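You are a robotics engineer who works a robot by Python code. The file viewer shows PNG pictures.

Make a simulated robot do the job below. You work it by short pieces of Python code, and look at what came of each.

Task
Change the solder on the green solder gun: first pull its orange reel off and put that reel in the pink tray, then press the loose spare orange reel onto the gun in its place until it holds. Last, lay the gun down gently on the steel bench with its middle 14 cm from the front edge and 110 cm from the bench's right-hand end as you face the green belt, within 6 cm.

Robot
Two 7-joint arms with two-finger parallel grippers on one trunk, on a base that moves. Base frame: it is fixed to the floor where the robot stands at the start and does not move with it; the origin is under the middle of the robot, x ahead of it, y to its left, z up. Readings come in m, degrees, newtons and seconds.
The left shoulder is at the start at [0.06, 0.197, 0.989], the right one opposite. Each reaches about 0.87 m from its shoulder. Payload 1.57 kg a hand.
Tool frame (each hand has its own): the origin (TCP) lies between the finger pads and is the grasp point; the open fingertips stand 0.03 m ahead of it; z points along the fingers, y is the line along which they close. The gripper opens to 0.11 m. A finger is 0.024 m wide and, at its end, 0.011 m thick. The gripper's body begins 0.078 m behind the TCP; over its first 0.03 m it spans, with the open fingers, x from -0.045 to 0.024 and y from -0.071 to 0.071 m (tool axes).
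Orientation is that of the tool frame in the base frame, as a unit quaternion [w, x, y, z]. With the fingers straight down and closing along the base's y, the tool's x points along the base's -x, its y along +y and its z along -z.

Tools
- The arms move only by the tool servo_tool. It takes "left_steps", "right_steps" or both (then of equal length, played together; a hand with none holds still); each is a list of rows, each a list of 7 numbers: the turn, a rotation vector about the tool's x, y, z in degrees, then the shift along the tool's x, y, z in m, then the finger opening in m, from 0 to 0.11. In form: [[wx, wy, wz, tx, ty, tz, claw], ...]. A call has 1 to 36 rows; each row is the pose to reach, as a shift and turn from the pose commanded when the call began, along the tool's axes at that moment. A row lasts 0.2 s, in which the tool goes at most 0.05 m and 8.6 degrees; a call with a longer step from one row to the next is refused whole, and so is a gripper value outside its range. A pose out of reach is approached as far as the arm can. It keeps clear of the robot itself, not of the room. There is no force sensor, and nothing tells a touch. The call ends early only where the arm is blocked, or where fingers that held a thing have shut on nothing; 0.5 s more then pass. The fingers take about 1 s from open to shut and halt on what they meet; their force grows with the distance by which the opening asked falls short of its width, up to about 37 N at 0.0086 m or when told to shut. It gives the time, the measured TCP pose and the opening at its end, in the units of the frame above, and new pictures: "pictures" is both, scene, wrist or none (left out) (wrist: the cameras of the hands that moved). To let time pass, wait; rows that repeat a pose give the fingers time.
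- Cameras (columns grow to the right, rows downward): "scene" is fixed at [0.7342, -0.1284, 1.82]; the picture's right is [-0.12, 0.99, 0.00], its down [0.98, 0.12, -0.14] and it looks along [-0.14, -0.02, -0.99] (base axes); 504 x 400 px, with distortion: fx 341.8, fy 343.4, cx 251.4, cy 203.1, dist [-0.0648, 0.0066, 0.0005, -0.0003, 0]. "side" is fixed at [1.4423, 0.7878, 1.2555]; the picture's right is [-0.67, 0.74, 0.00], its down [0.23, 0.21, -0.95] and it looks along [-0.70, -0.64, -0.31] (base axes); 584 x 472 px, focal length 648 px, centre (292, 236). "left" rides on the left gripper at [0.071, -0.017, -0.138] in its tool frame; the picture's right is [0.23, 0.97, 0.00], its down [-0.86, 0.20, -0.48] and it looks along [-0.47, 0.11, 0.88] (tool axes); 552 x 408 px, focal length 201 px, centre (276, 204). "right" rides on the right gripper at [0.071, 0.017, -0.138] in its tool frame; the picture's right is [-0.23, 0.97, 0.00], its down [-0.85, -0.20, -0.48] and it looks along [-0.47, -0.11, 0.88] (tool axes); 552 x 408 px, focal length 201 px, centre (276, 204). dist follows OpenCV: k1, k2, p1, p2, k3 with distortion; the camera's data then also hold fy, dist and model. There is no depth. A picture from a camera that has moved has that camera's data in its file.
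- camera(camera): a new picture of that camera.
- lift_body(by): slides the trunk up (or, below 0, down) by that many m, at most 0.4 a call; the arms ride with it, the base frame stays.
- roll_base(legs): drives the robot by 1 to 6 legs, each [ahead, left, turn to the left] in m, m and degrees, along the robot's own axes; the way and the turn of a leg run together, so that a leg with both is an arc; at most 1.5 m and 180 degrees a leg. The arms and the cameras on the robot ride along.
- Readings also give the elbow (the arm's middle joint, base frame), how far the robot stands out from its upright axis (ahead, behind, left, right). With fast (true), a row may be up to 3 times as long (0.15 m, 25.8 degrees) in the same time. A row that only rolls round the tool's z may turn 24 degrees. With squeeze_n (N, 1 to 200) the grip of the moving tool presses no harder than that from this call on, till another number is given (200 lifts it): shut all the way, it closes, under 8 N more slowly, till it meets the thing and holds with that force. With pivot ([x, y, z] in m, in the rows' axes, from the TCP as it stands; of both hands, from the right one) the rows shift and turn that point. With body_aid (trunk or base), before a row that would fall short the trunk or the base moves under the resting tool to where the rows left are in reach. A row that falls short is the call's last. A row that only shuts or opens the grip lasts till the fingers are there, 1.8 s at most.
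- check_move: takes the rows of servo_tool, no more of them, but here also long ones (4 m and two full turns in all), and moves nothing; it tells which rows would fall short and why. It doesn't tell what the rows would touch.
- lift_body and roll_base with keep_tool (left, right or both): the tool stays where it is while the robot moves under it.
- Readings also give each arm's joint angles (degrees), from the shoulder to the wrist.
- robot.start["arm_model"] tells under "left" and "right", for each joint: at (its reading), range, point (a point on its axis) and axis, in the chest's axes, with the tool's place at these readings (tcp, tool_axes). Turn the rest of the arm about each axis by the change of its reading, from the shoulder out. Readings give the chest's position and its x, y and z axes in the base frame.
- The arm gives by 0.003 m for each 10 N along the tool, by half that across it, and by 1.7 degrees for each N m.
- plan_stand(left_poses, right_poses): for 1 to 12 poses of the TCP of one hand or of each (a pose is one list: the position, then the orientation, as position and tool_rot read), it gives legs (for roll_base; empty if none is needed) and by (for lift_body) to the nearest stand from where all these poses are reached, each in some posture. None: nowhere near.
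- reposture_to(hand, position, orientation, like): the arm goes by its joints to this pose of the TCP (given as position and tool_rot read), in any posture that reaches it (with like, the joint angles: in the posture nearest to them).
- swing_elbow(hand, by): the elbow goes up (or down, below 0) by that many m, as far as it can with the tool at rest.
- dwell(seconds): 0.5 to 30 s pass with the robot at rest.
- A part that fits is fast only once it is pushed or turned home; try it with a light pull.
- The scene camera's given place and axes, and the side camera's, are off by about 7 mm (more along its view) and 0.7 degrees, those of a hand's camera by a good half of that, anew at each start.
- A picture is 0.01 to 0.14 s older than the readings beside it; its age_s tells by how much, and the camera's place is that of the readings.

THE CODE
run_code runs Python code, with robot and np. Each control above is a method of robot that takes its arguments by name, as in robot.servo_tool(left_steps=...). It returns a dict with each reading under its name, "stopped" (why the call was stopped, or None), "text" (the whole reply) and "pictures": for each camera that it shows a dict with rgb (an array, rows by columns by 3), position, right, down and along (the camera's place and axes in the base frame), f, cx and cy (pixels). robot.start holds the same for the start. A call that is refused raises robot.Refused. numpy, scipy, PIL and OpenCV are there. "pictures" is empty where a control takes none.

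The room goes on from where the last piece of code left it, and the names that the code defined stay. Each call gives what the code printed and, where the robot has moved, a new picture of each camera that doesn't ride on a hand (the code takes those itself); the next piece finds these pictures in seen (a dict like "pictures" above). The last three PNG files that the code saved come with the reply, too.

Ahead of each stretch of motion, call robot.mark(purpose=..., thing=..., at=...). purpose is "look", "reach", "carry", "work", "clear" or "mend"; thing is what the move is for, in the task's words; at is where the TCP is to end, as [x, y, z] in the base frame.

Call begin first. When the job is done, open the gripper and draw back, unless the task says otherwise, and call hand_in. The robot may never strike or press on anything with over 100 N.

Request:
begin()

```text
The code runs in /workdir/runs/start0.
time_s: 0.0
left_position: [0.4186, 0.3491, 0.9517]
left_tool_rot: [0.0, 0.0, 1.0, 0.0]
left_width: 0.1101
left_joint angles: [25.2, 10.4, 2.5, 103.5, -0.5, 66.0, -22.6]
left_elbow: [0.1412, 0.2341, 1.2893]
right_position: [0.3523, -0.2794, 0.9607]
right_tool_rot: [0.0, 0.0, 1.0, 0.0]
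right_width: 0.1102
right_joint angles: [11.9, -5.3, -3.7, 120.0, -0.4, 65.2, -15.4]
right_elbow: [0.0652, -0.2008, 1.3018]
trunk travel left (down, up): [-0.484, 0.506]
robot x, y, heading: [0.0039, 0.0018, -0.1]
stands out: [0.467, 0.29, 0.421, 0.35]
chest position: [0.0013, -0.0004, 0.9881]
chest axes: [[1.0, 0.0, -0.0015], [0.0, 1.0, -0.0003], [0.0015, 0.0003, 1.0]]
at 0 s; pictures: scene, side
```

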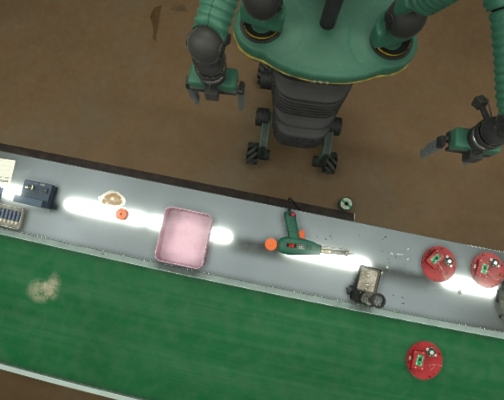

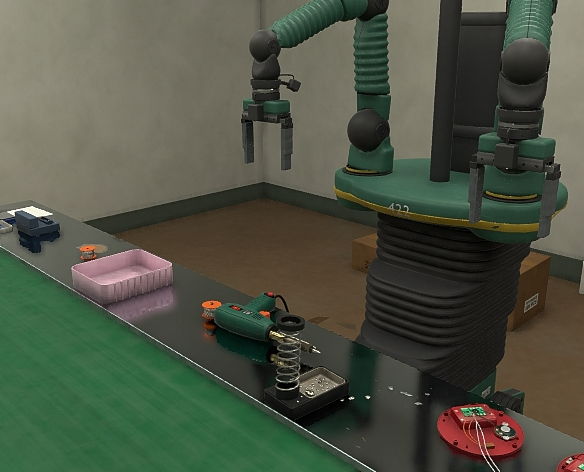

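```python
from PIL import Image
import cv2
print(robot.start.keys())
print(robot.start['arm_model'])
P={}
for c in ['scene','side','left','right']:
    r=robot.camera(camera=c)
    P[c]=r['pictures'][c]
    print(c,{k:v for k,v in P[c].items() if k!='rgb'})
def save(p,name,box=None,s=2):
    im=Image.fromarray(p['rgb'] if isinstance(p,dict) else p)
    if box: im=im.crop(box)
    im=im.resize((int(im.width*s),int(im.height*s)),Image.BICUBIC)
    im.save(name)
save(P['scene'],'a.png',s=3)
save(P['left'],'b.png',s=2)
save(P['right'],'c.png',s=2)
```

```text
dict_keys(['stopped', 'text', 'time_s', 'left_position', 'left_tool_rot', 'left_width', 'left_joint angles', 'left_elbow', 'right_position', 'right_tool_rot', 'right_width', 'right_joint angles', 'right_elbow', 'trunk travel left (down, up)', 'robot x, y, heading', 'stands out', 'chest position', 'chest axes', 'pictures', 'arm_model'])
{'left': {'at': [25.24, 10.43, 2.46, 103.52, -0.48, 66.0, -22.62], 'range': [[-129.0, 129.0], [-18.0, 155.0], [-147.0, 147.0], [2.0, 147.0], [-164.0, 164.0], [-115.0, 115.0], [-172.0, 172.0]], 'point': [[0.0587, 0.197, -0.0989], [0.0586, 0.1969, 0.0011], [0.0737, 0.2041, 0.0928], [0.1412, 0.2343, 0.3003], [0.2379, 0.275, 0.2927], [0.4155, 0.3489, 0.2076], [0.4157, 0.349, 0.1376]], 'axis': [[-0.0015, -0.0003, 1.0], [-0.4264, 0.9045, -0.0004], [-0.1624, -0.077, -0.9837], [-0.3878, 0.9217, -0.0081], [-0.8442, -0.3517, 0.4044], [-0.3847, 0.923, -0.0005], [-0.0025, -0.0005, 1.0]], 'slides': [False, False, False, False, False, False, False], 'tcp': [0.4161, 0.3491, -0.0354], 'tool_axes': [[-1.0, -0.0001, -0.0025], [-0.0001, 1.0, 0.0005], [0.0025, 0.0005, -1.0]]}, 'right': {'at': [11.89, -5.32, -3.7, 120.04, -0.36, 65.25, -15.43], 'range': [[-129.0, 129.0], [-18.0, 155.0], [-147.0, 147.0], [2.0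, 147.0], [-164.0, 164.0], [-115.0, 115.0], [-172.0, 172.0]], 'point': [[0.0587, -0.1974, -0.099], [0.0586, -0.1974, 0.001], [0.05, -0.1957, 0.0938], [0.064, -0.2011, 0.3136], [0.1649, -0.2292, 0.3045], [0.3492, -0.28, 0.2167], [0.3494, -0.2799, 0.1467]], 'axis': [[0.0015, 0.0003, -1.0], [0.206, 0.9785, 0.0006], [-0.0922, 0.0188, 0.9956], [0.2685, 0.9632, 0.0066], [0.8762, -0.2414, -0.4172], [0.266, 0.964, 0.0009], [0.0018, 0.0004, -1.0]], 'slides': [False, False, False, False, False, False, False], 'tcp': [0.3497, -0.2799, -0.0263], 'tool_axes': [[-1.0, 0.0, -0.0018], [0.0, 1.0, 0.0004], [0.0018, 0.0004, -1.0]]}}
scene {'position': array([ 0.7342, -0.1284,  1.82  ]), 'right': array([-0.1215,  0.9926,  0.    ]), 'down': array([ 0.9826,  0.1203, -0.1415]), 'along': array([-0.1405, -0.0172, -0.9899]), 'f': 341.8, 'cx': 251.4, 'cy': 203.1, 'fy': 343.4, 'dist': array([-0.0648,  0.0066,  0.0005, -0.0003,  0.    ]), 'model': 'radial', 'age_s': 0.096}
side {'position': array([1.4423, 0.7878, 1.2555]), 'right': array([-0.6725,  0.7401,  0.    ]), 'down': array([ 0.2304,  0.2093, -0.9503]), 'along': array([-0.7033, -0.6391, -0.3113]), 'f': 648.4, 'cx': 292.0, 'cy': 236.0, 'age_s': 0.043}
left {'position': array([0.3465, 0.3332, 1.0881]), 'right': array([-0.2259,  0.9741,  0.0011]), 'down': array([0.8559, 0.1979, 0.4779]), 'along': array([ 0.4653,  0.1089, -0.8785]), 'f': 200.6, 'cx': 276.0, 'cy': 204.0, 'age_s': 0.028}
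right {'position': array([ 0.2812, -0.2626,  1.0982]), 'right': array([ 0.2279,  0.9737, -0.0014]), 'down': array([ 0.8556, -0.1996,  0.4775]), 'along': array([ 0.4647, -0.11  , -0.8786]), 'f': 200.6, 'cx': 276.0, 'cy': 204.0, 'age_s': 0.017}
at 0 s; pictures: a.png, b.png, c.png
```

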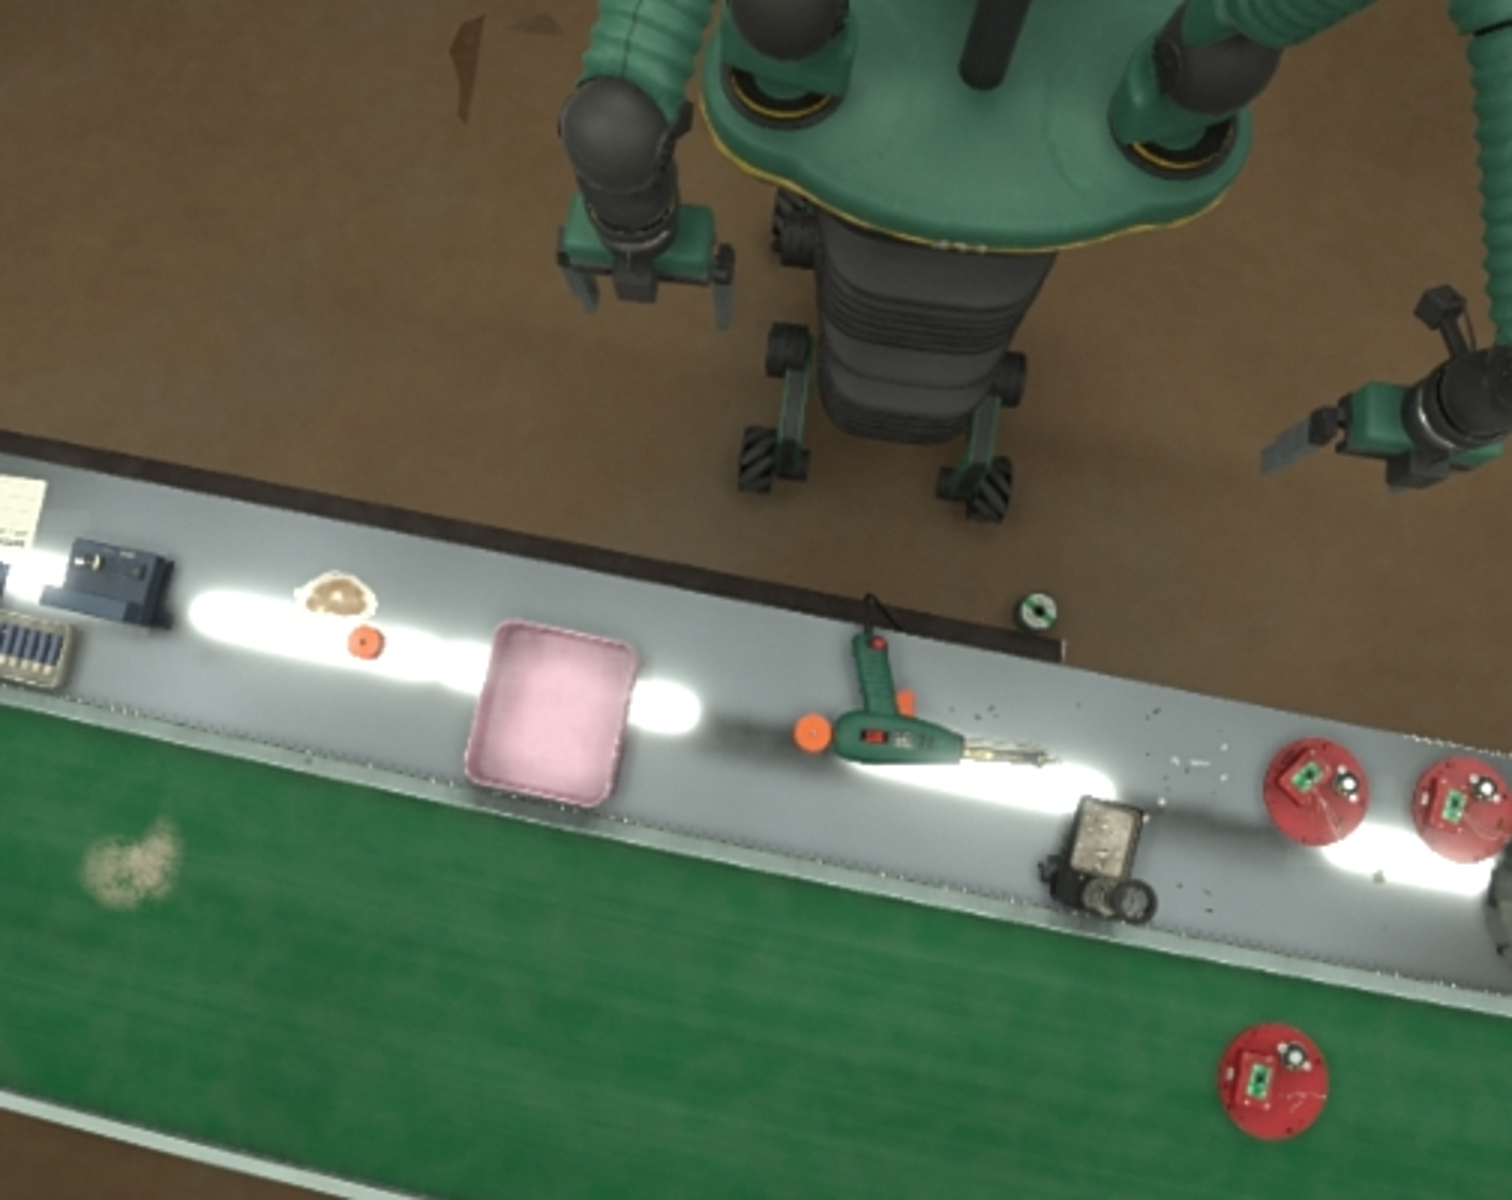

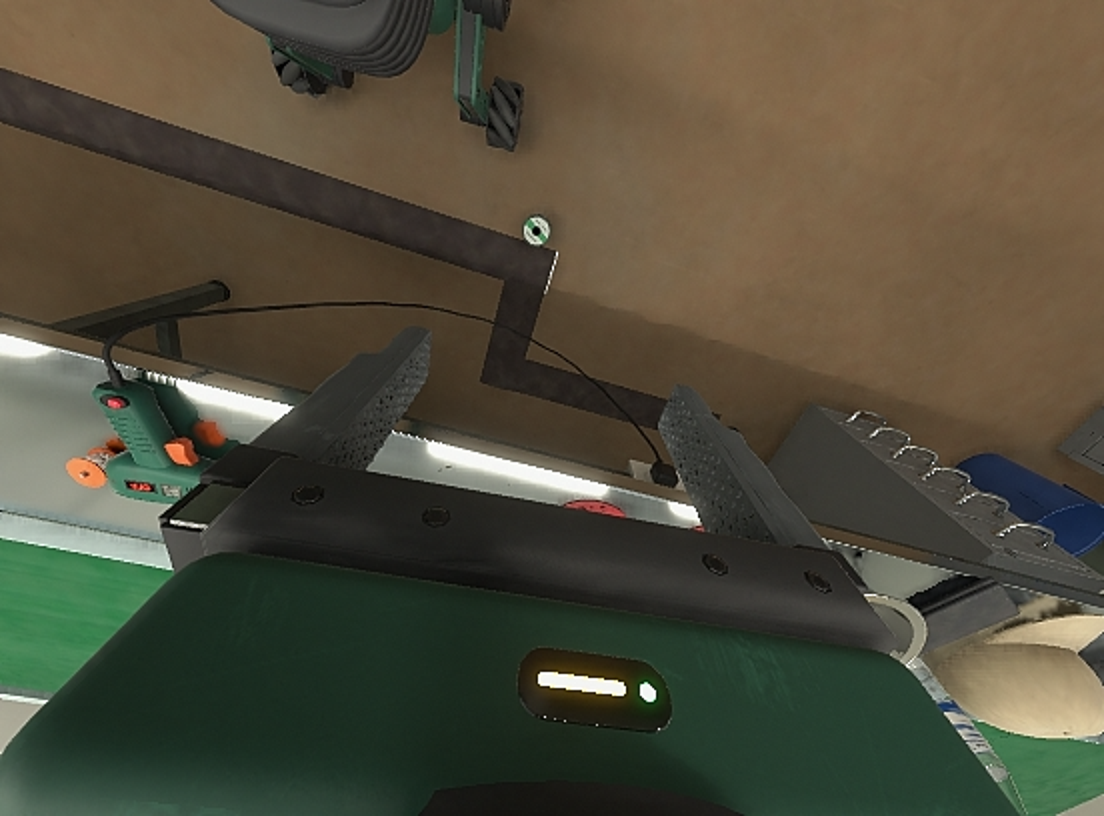

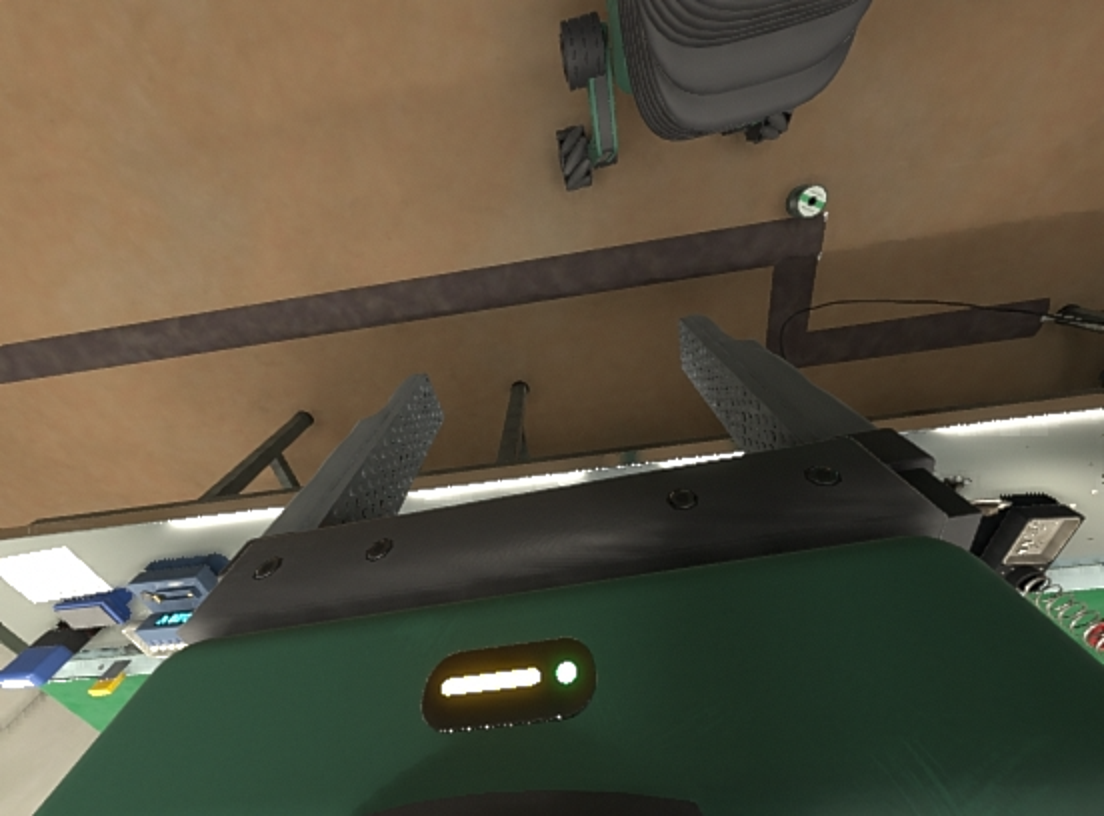

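```python
def avg(c,n=8):
    ps=[robot.camera(camera=c)['pictures'][c] for i in range(n)]
    p=dict(ps[-1]); p['rgb']=np.mean([q['rgb'].astype(float) for q in ps],0).round().astype(np.uint8)
    return p
P0={c:avg(c) for c in ['scene','side','left','right']}
save(P0['side'],'a.png',(180,270,360,420),7)
save(P0['scene'],'b.png',(250,185,400,320),8)
save(P0['right'],'c.png',(0,240,140,380),8)
```

```text
at 0 s; pictures: a.png, b.png, c.png
```

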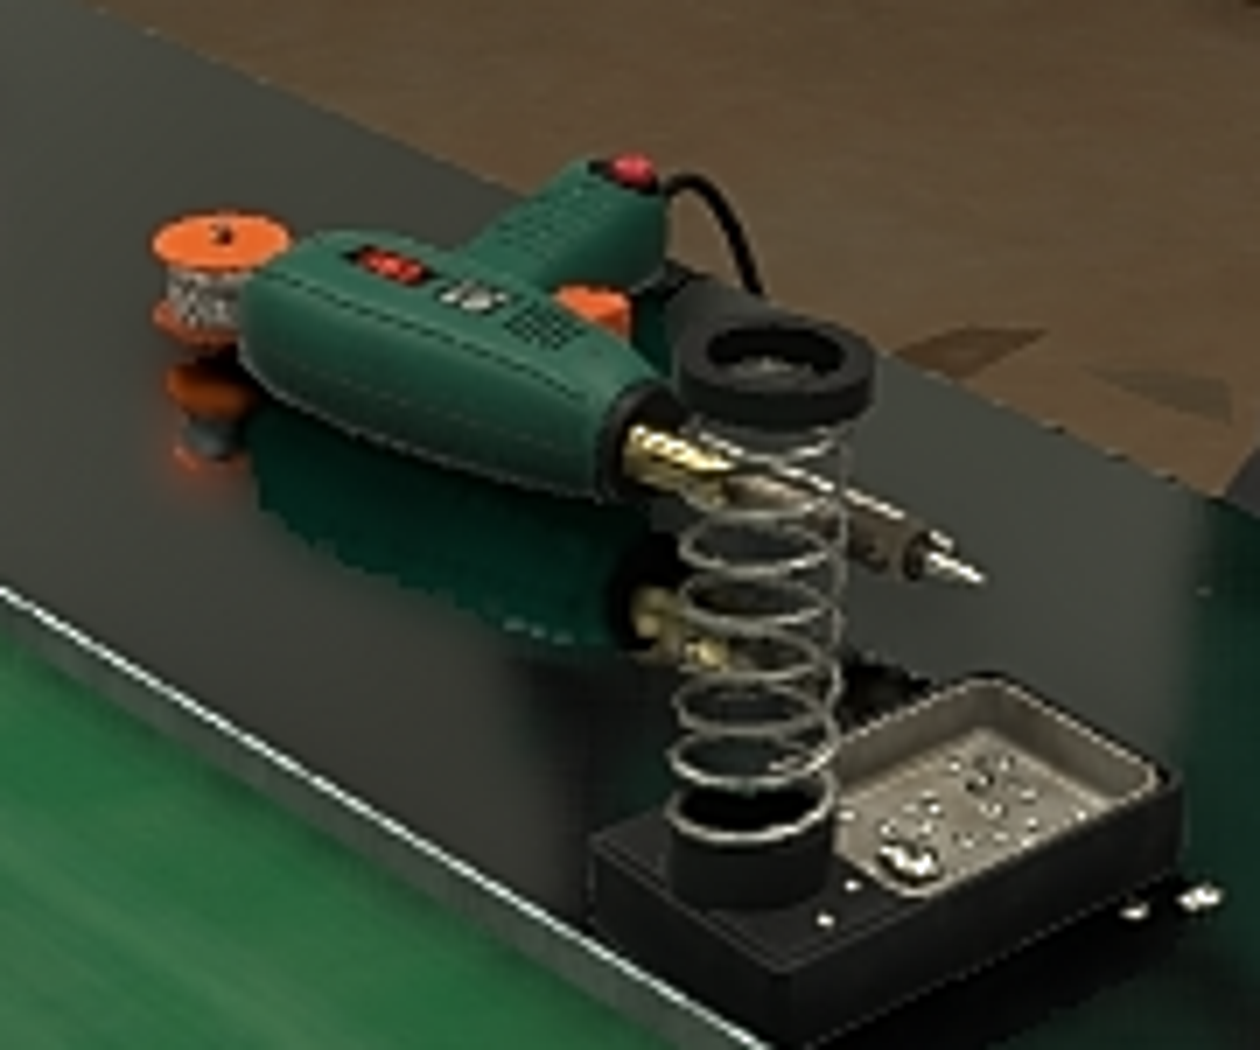

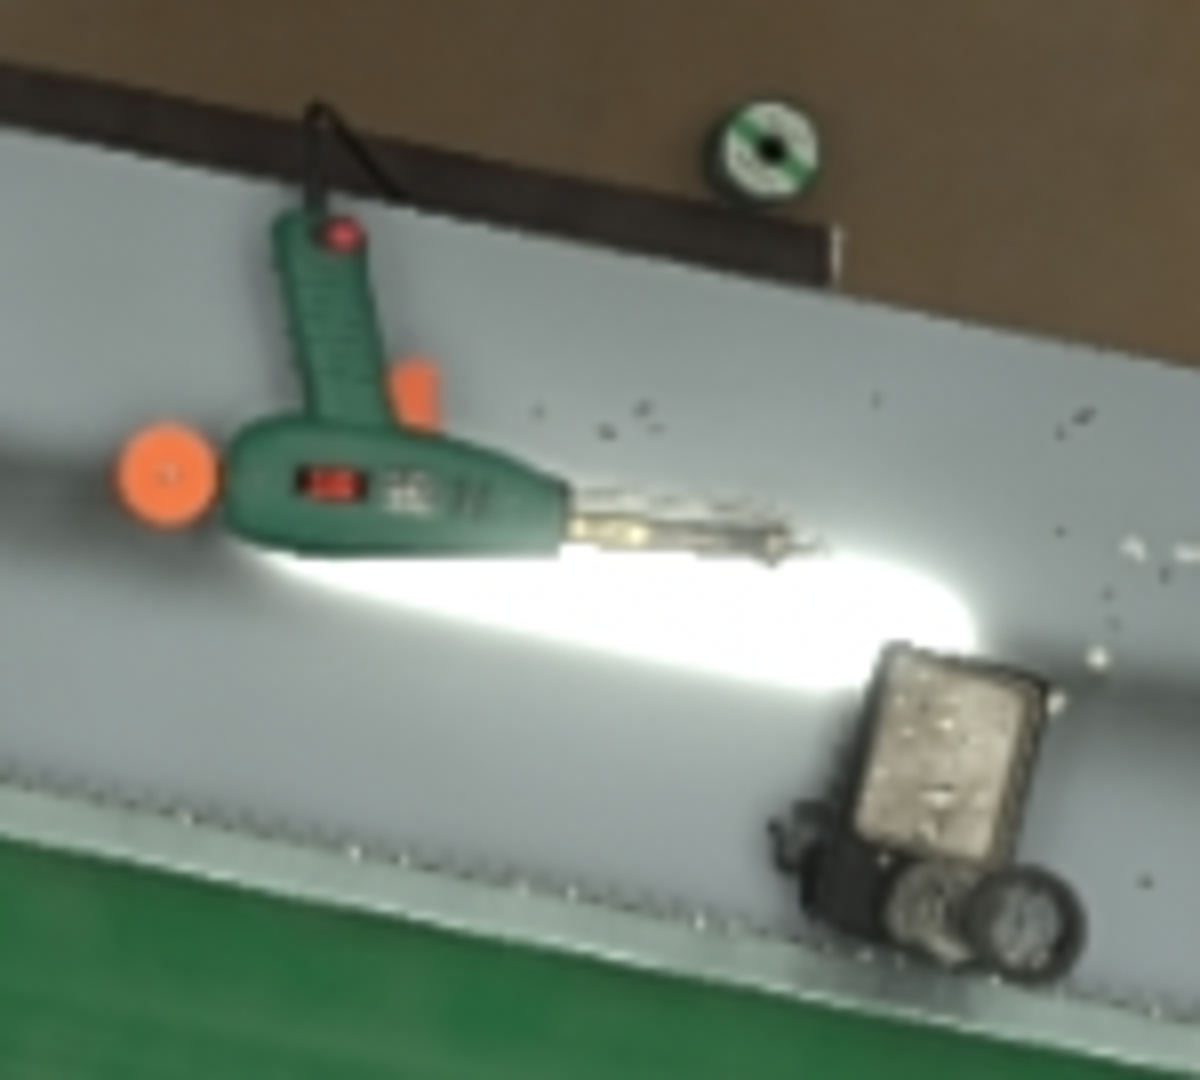

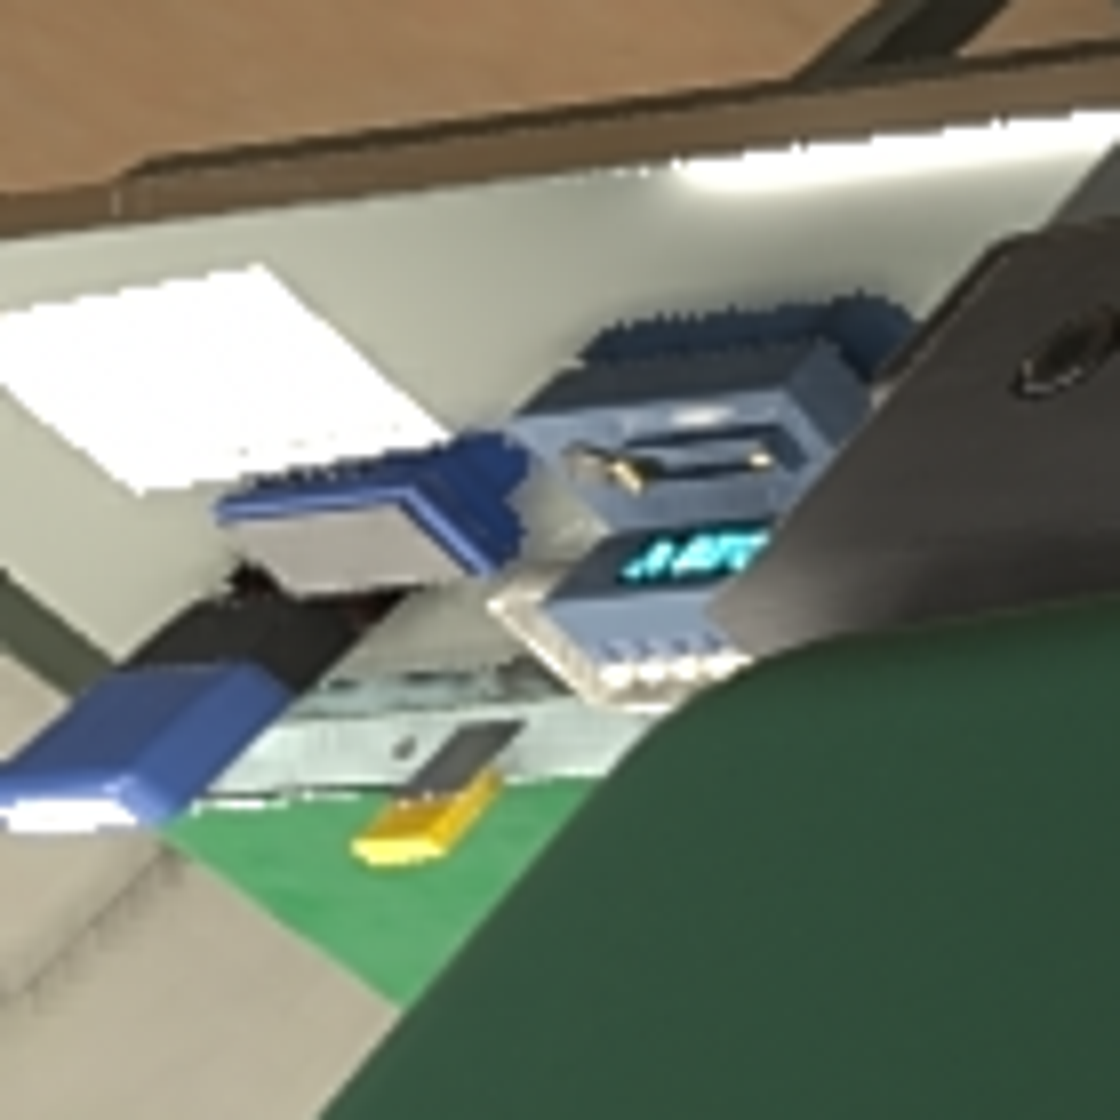

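```python
from scipy.spatial.transform import Rotation as R, Slerp
def ray(p,u,v):
    fx=p['f']; fy=p.get('fy',fx)
    if 'dist' in p:
        K=np.array([[fx,0,p['cx']],[0,fy,p['cy']],[0,0,1]])
        x,y=cv2.undistortPoints(np.array([[[u,v]]],float),K,np.array(p['dist'],float))[0,0]
    else: x,y=(u-p['cx'])/fx,(v-p['cy'])/fy
    d=x*np.array(p['right'])+y*np.array(p['down'])+np.array(p['along'])
    return np.array(p['position'],float),d/np.linalg.norm(d)
def onz(p,u,v,z):
    o,d=ray(p,u,v); return o+d*(z-o[2])/d[2]
def proj(p,X):
    X=np.array(X,float)-p['position']
    x=X@p['right']/(X@p['along']); y=X@p['down']/(X@p['along'])
    if 'dist' in p:
        k1,k2,p1,p2,k3=p['dist']; r2=x*x+y*y; g=1+k1*r2+k2*r2*r2
        x,y=x*g+2*p1*x*y+p2*(r2+2*x*x), y*g+p1*(r2+2*y*y)+2*p2*x*y
    return np.stack([p['cx']+p['f']*x,p['cy']+p.get('fy',p['f'])*y],-1)
def tri(obs):
    A=np.zeros((3,3));b=np.zeros(3)
    for p,u,v in obs:
        o,d=ray(p,u,v); M=np.eye(3)-np.outer(d,d); A+=M;b+=M@o
    X=np.linalg.solve(A,b)
    return X,[ (proj(p,X)-[u,v]).round(1) for p,u,v in obs]
np.set_printoptions(precision=4,suppress=True)
def px(box,s,u,v): return box[0]+u/s-0.5, box[1]+v/s-0.5
S,D=P0['scene'],P0['side']
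sb=(250,185);db=(180,270)
for n,a,b in [('reel top',(169,475),(222,240)),('switch',(343,235),(632,168)),('tip',(830,547),(985,578)),('disp',(332,484),(390,266)),('ring',(1025,922),(777,350)),('trig',(417,385),(592,300))]:
    print(n,tri([(S,*px(sb,8,*a)),(D,*px(db,7,*b))]))
save(P0['side'],'a.png',(0,190,190,330),7)
save(P0['scene'],'b.png',(90,170,240,290),8)
save(P0['left'],'c.png',(0,140,150,290),8)
```

```text
reel top (array([ 0.7074, -0.0767,  0.7529]), [array([-1.6,  1.6]), array([ 3.8, -0.4])])
switch (array([ 0.6069, -0.0203,  0.7589]), [array([-1.7,  1.5]), array([ 3.5, -0.7])])
tip (array([0.7024, 0.1852, 0.7441]), [array([-1.4,  1.1]), array([ 3.2, -0.8])])
disp (array([ 0.7034, -0.0146,  0.7631]), [array([-1.6,  1.6]), array([ 3.8, -0.5])])
ring (array([0.8254, 0.2305, 0.8604]), [array([-1.3,  1.1]), array([ 3.2, -0.7])])
trig (array([0.6603, 0.0161, 0.7484]), [array([-1.6,  1.4]), array([ 3.5, -0.6])])
at 0 s; pictures: a.png, b.png, c.png
```

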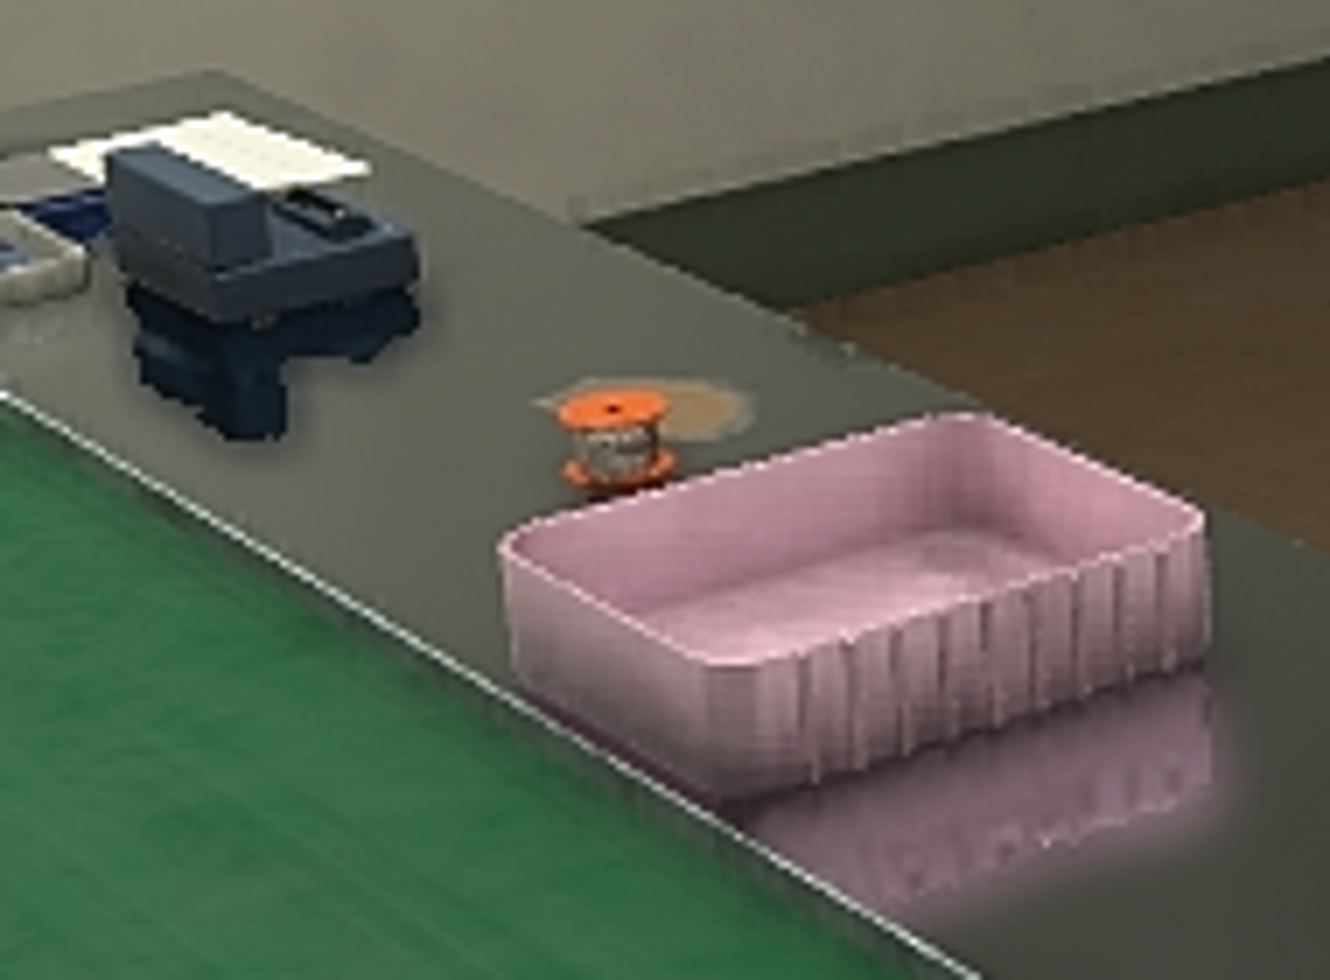

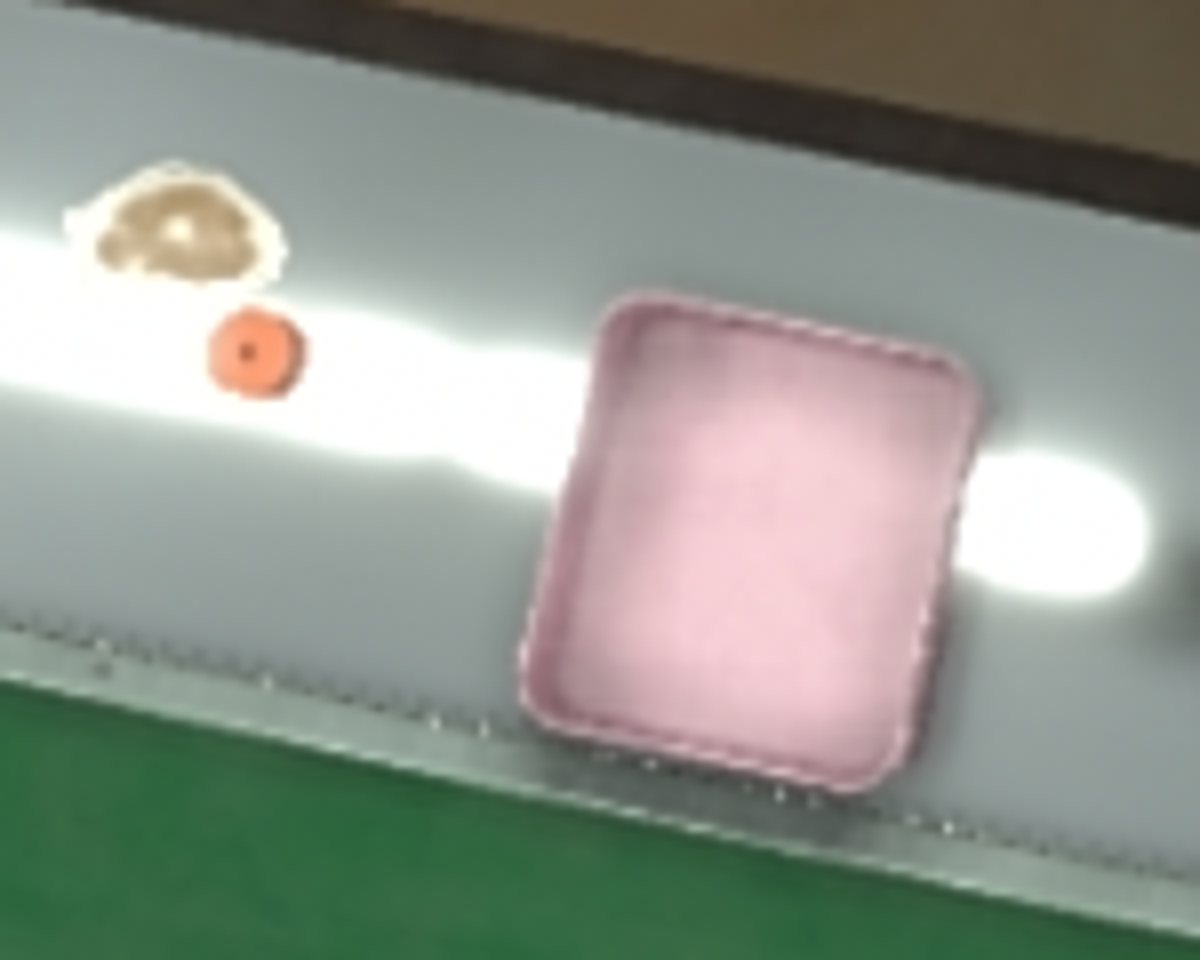

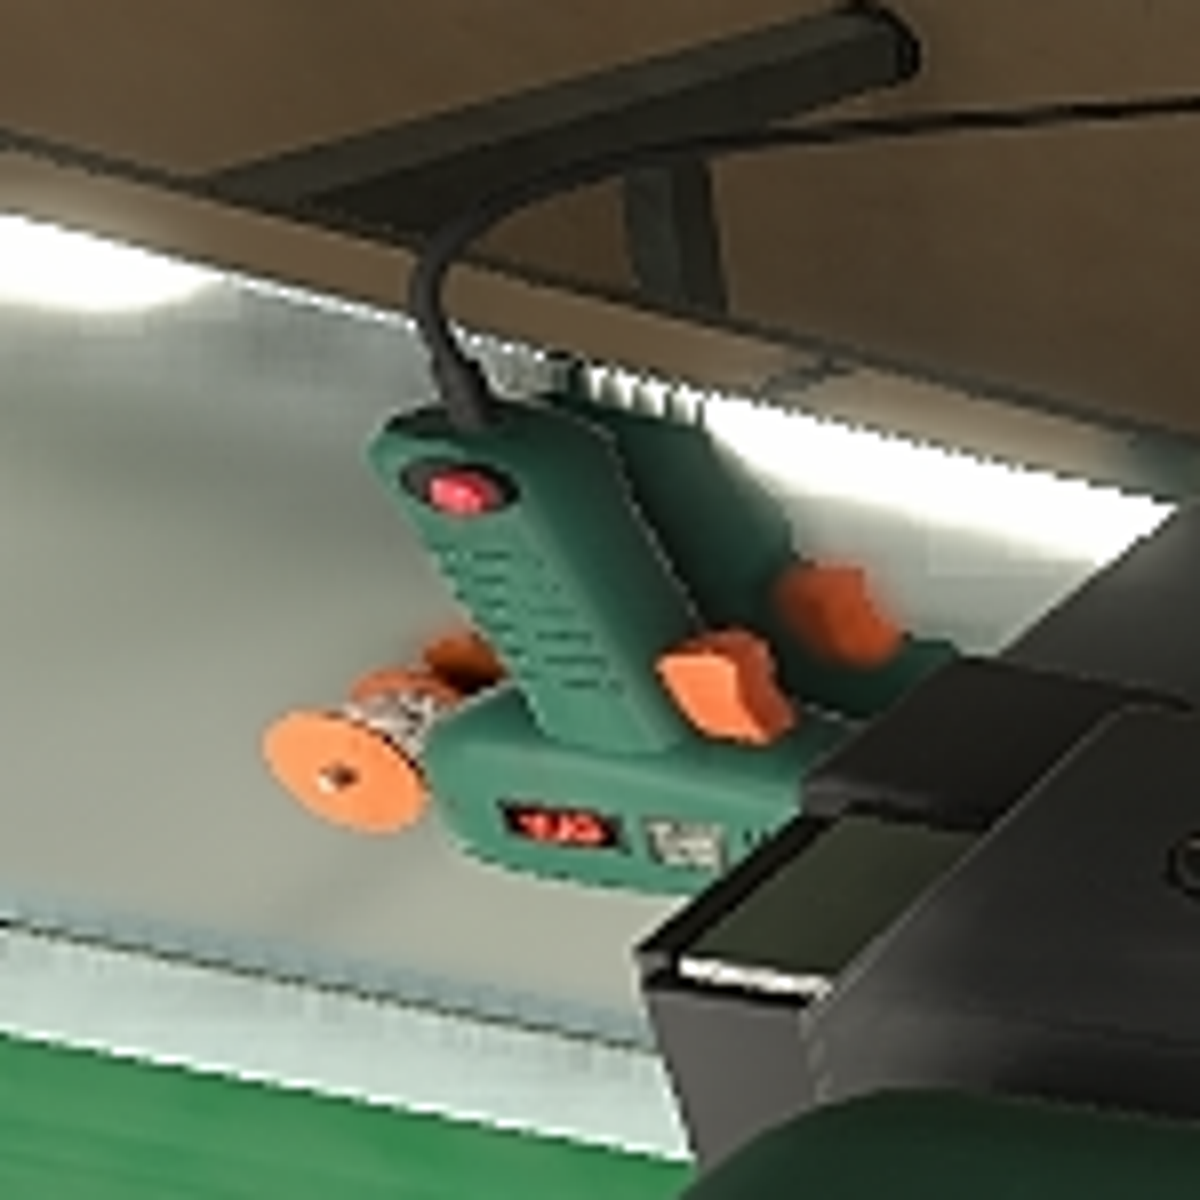

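```python
from PIL import ImageDraw
def q2R(q): return R.from_quat([q[1],q[2],q[3],q[0]])
def R2q(r):
    q=r.as_quat(); return [q[3],q[0],q[1],q[2]]
def crop(p,box,s,pts=None,lines=None):
    im=Image.fromarray(p['rgb']).crop(box); im=im.resize((int(im.width*s),int(im.height*s)),Image.BICUBIC)
    d=ImageDraw.Draw(im)
    f=lambda X:tuple((proj(p,X)-box[:2]+0.5)*s)
    if pts is not None:
        for X in pts:
            u,v=f(X); d.ellipse((u-2,v-2,u+2,v+2),fill=(0,255,255))
    if lines is not None:
        for L in lines: d.line([f(X) for X in L],fill=(255,255,0))
    return im
def tips(pos,q,w):
    r=q2R(q); L=[]
    for sg in(-1,1):
        L.append([np.array(pos)+r.apply([x,sg*(w/2+y),0.03]) for x,y in[(-.012,0),(.012,0),(.012,.011),(-.012,.011),(-.012,0)]])
    return L
st=robot.start
TL=tips(st['left_position'],st['left_tool_rot'],.11);TR=tips(st['right_position'],st['right_tool_rot'],.11)
def hcat(ims,name):
    W=sum(i.width for i in ims);H=max(i.height for i in ims);o=Image.new('RGB',(W,H));x=0
    for i in ims:o.paste(i,(x,0));x+=i.width
    o.save(name)
hcat([crop(D,(230,90,310,180),8,lines=TR),crop(D,(460,140,570,250),8,lines=TL)],'a.png')
hcat([crop(S,(175,50,260,125),8,lines=TR),crop(S,(410,110,504,185),8,lines=TL)],'b.png')
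save(P0['right'],'c.png',(452,200,552,340),8)
```

```text
at 0 s; pictures: a.png, b.png, c.png
```

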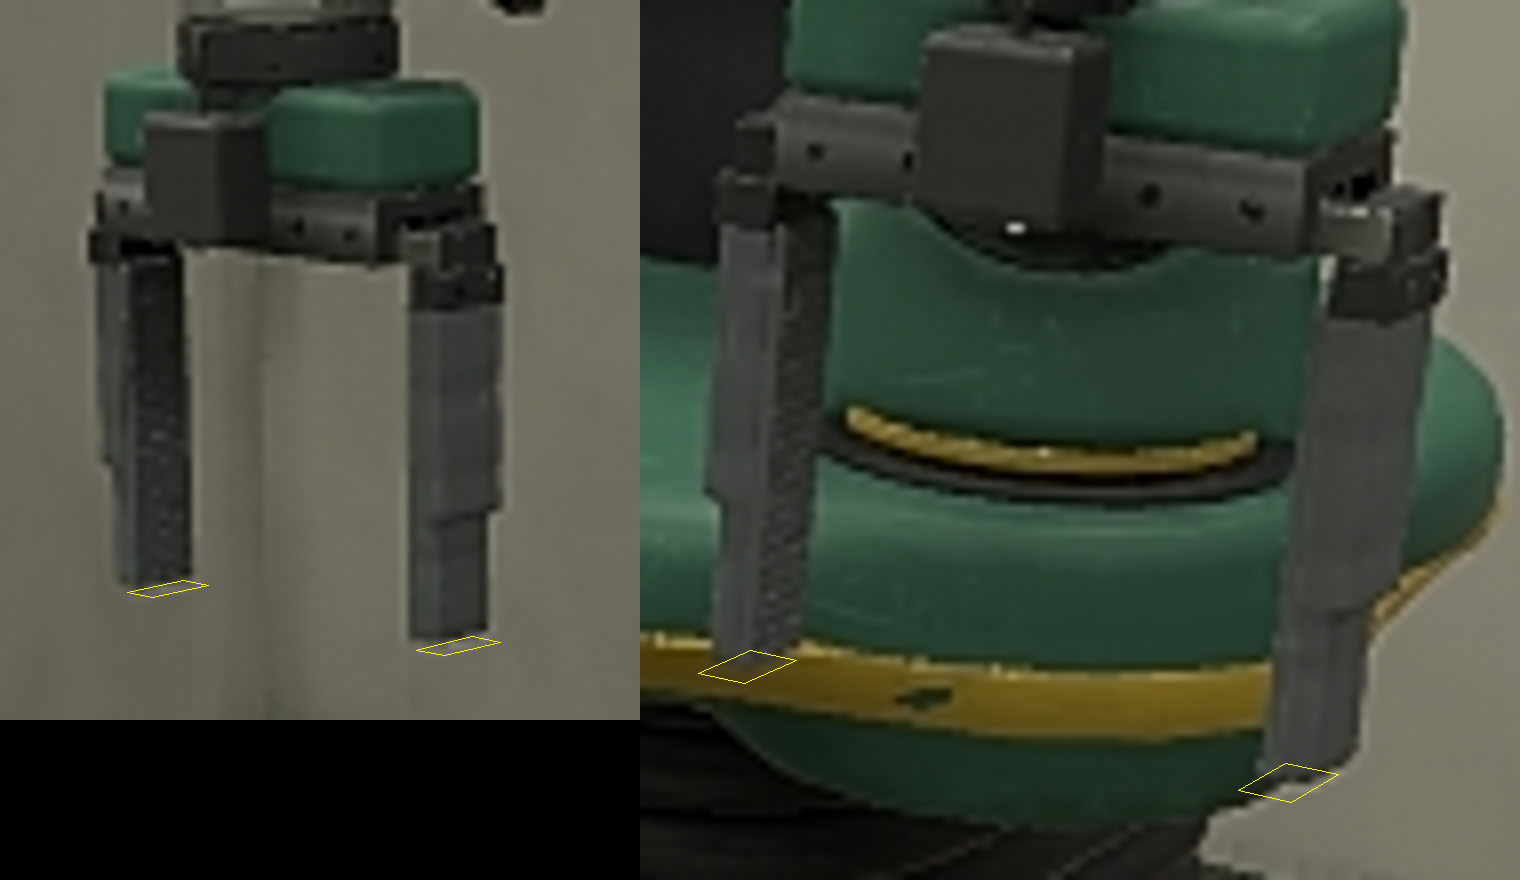

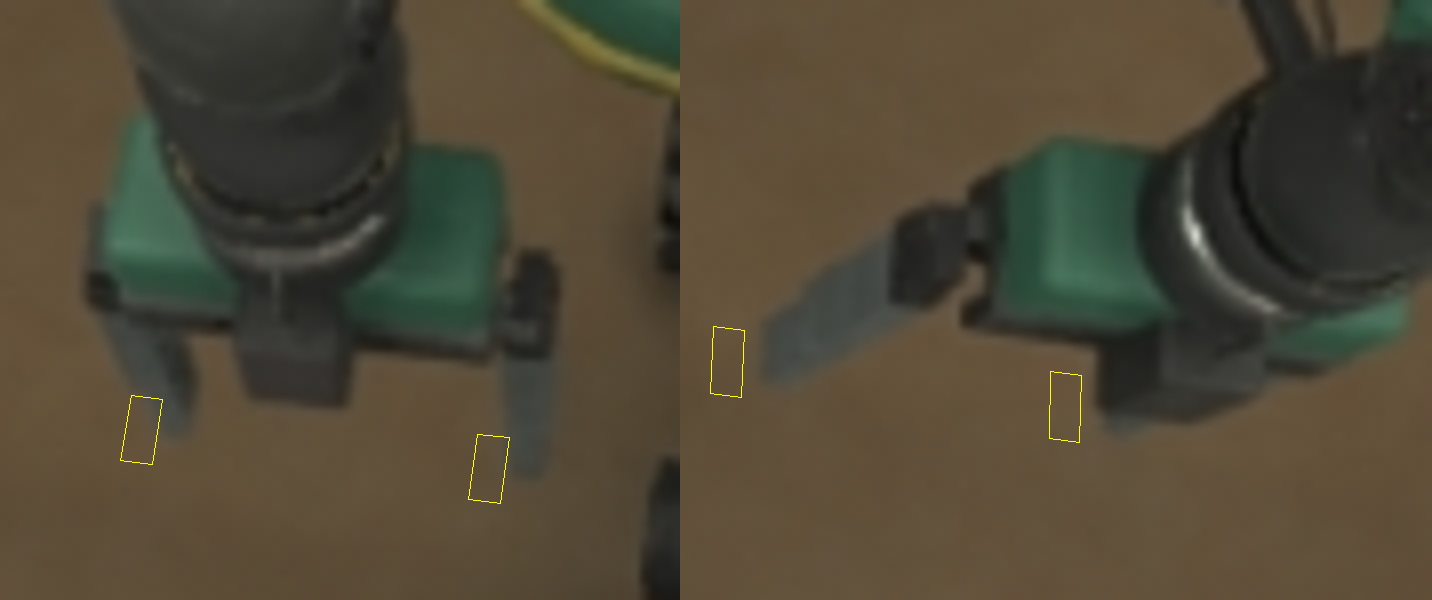

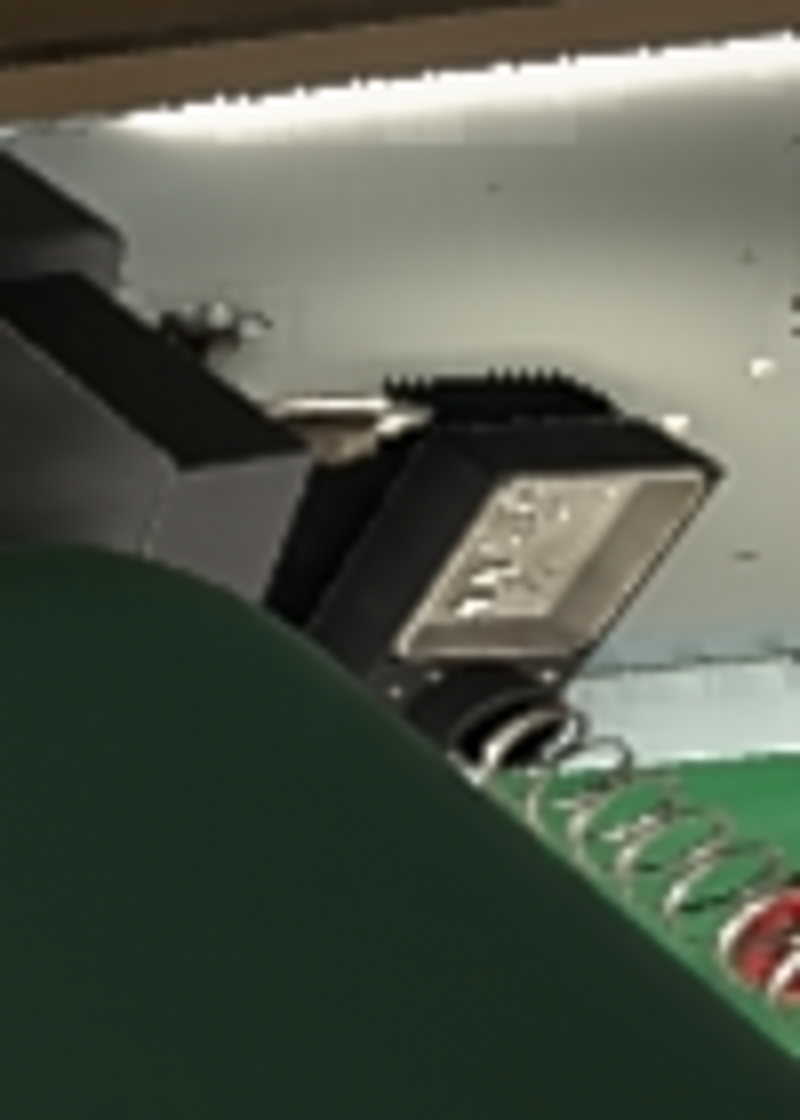

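```python
from scipy.optimize import least_squares
for c in P0: P0[c]['name']=c
L0,R0=P0['left'],P0['right']
CAMS=['scene','side','left','right']
CORR={c:np.zeros(6) for c in CAMS}
def fix(p,c=None):
    c=CORR[p['name']] if c is None else c
    M=np.stack([p['right'],p['down'],p['along']],1)
    M2=M@R.from_rotvec(c[:3]).as_matrix()
    q=dict(p); q['right'],q['down'],q['along']=M2.T; q['position']=p['position']+M@c[3:]
    return q
OBS={};KNOWN=[]
def add(n,p,uv,sig=0.4): OBS.setdefault(n,[]).append((p,np.array(uv),sig))
for n,a,b in [('reel',(168,475),(222,241)),('switch',(343,235),(632,166)),('tip',(830,547),(985,578)),('disp',(332,484),(390,266)),('ring',(1025,922),(777,350)),('label',(408,492),(472,298)),('blob1',(1098,657),(1200,897)),('blob2',(1055,702),(1133,912))]:
    add(n,S,px(sb,8,*a));add(n,D,px(db,7,*b))
for n,a in [('reel',(346,772)),('switch',(458,492)),('disp',(563,828)),('label',(685,845))]: add(n,L0,px((0,140),8,*a))
for n,a in [('tip',(430,415)),('blob1',(763,368)),('blob2',(676,422))]: add(n,R0,px((452,200),8,*a))
add('spare',S,px((90,170),8,248,352));add('spare',D,px((0,190),7,613,409))
add('floorreel',S,px(sb,8,771,149));add('floorreel',L0,px((0,0),2,537,231));add('floorreel',R0,px((0,0),2,812,201))
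# paper corners
add('paper1',S,px((0,0),3,46,480),.7);add('paper1',D,px((0,190),7,372,170),.7);add('paper1',R0,px((0,240),8,258,265),.7)
add('box1',D,px((0,190),7,413,235),.7);add('box1',R0,px((0,240),8,788,390),.7)
add('paper2',D,px((0,190),7,222,114),.7)
lp=np.array(st['left_position']);rp=np.array(st['right_position'])
KNOWN+= [(D,rp+[0,-.0605,-.03],px((230,90),8,155,578),.7),(D,rp+[0,.0605,-.03],px((230,90),8,449,633),.7),
 (D,lp+[0,-.0605,-.03],px((460,140),8,757-640,652),.7),(D,lp+[0,.0605,-.03],px((460,140),8,1308-640,765),.7),
 (S,rp+[.012,-.0605,-.03],px((175,50),8,174,437),.7),(S,rp+[.012,.0605,-.03],px((175,50),8,526,478),.7),
 (S,lp+[.012,-.0605,-.03],px((410,110),8,776-680,388),.7),(S,lp+[.012,.0605,-.03],px((410,110),8,1120-680,436),.7)]
def BA(verbose=True):
    names=[n for n in OBS if len(OBS[n])>1]
    X0=[tri([(fix(p),*uv) for p,uv,s in OBS[n]])[0] for n in names]
    x0=np.concatenate([CORR[c] for c in CAMS]+X0)
    def res(x):
        C={c:x[6*i:6*i+6] for i,c in enumerate(CAMS)}; r=[]
        for c in CAMS:
            k=1 if c in('scene','side') else .55
            r+=list(C[c][:3]/(np.radians(.5)*k))+list(C[c][3:]/(np.array([.005,.005,.009])*k))
        for i,n in enumerate(names):
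            for p,uv,s in OBS[n]: r+=list((proj(fix(p,C[p['name']]),x[24+3*i:27+3*i])-uv)/s)
        for p,X,uv,s in KNOWN: r+=list((proj(fix(p,C[p['name']]),X)-uv)/s)
        return np.array(r)
    o=least_squares(res,x0,loss='soft_l1',f_scale=2)
    for i,c in enumerate(CAMS): CORR[c]=o.x[6*i:6*i+6]
    PT={n:o.x[24+3*i:27+3*i] for i,n in enumerate(names)}
    if verbose:
        for c in CAMS: print(c,np.degrees(CORR[c][:3]),CORR[c][3:])
        for n in names: print(n,PT[n],[tuple((proj(fix(p),PT[n])-uv).round(1).tolist()) for p,uv,s in OBS[n]])
        print([tuple((proj(fix(p),X)-uv).round(1).tolist()) for p,X,uv,s in KNOWN])
    return PT
PT=BA()
hcat([crop(fix(L0),(170,150,250,230),8,lines=TL),crop(fix(L0),(310,180,390,260),8,lines=TL)],'a.png')
hcat([crop(fix(R0),(170,170,250,250),8,lines=TR),crop(fix(R0),(320,145,400,225),8,lines=TR)],'b.png')
```

```text
scene [-0.4338 -0.773  -0.2642] [ 0.0002 -0.0021  0.0048]
side [-0.1455  0.0331  0.0561] [ 0.0003 -0.0006  0.0094]
left [ 0.1777 -0.1616 -0.0686] [-0.0013 -0.0019  0.0039]
right [ 0.2394 -0.256   0.0468] [ 0.0012 -0.0008  0.0063]
reel [ 0.7079 -0.0847  0.7481] [(0.2, -0.2), (-0.2, -0.0), (0.0, -0.1)]
switch [ 0.6074 -0.0278  0.7534] [(0.4, -0.1), (-0.1, 0.4), (-0.3, 0.0)]
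tip [0.7035 0.1747 0.7385] [(-0.2, -0.1), (-2.4, 0.2), (1.5, -1.3)]
disp [ 0.7037 -0.0226  0.7585] [(0.1, -0.1), (-0.2, -0.1), (0.1, -0.1)]
ring [0.8239 0.2234 0.8559] [(0.6, -0.5), (-0.4, 0.1)]
label [0.7027 0.0068 0.7583] [(0.2, -0.2), (-0.3, -0.2), (0.2, -0.1)]
blob1 [0.7361 0.2887 0.717 ] [(-1.3, 0.9), (10.8, -0.2), (-0.4, 0.4)]
blob2 [0.7555 0.2733 0.7157] [(-1.3, 0.7), (4.3, -0.2), (-0.4, 0.5)]
spare [ 0.6751 -0.5748  0.7361] [(-0.1, 0.1), (0.1, 0.0)]
floorreel [0.4351 0.3103 0.0466] [(0.3, 0.1), (-0.2, 0.1), (-0.1, -0.2)]
paper1 [ 0.5379 -0.9964  0.7093] [(-0.5, 0.1), (0.3, -0.0), (0.2, 0.0)]
box1 [ 0.6111 -0.8265  0.7321] [(0.0, 0.0), (-0.0, 0.0)]
[(0.8, -0.4), (0.6, -0.2), (-0.3, 0.3), (-0.8, 0.7), (-0.0, 0.6), (-0.4, 0.5), (0.3, -0.6), (0.3, -0.8)]
at 0 s; pictures: a.png, b.png
```

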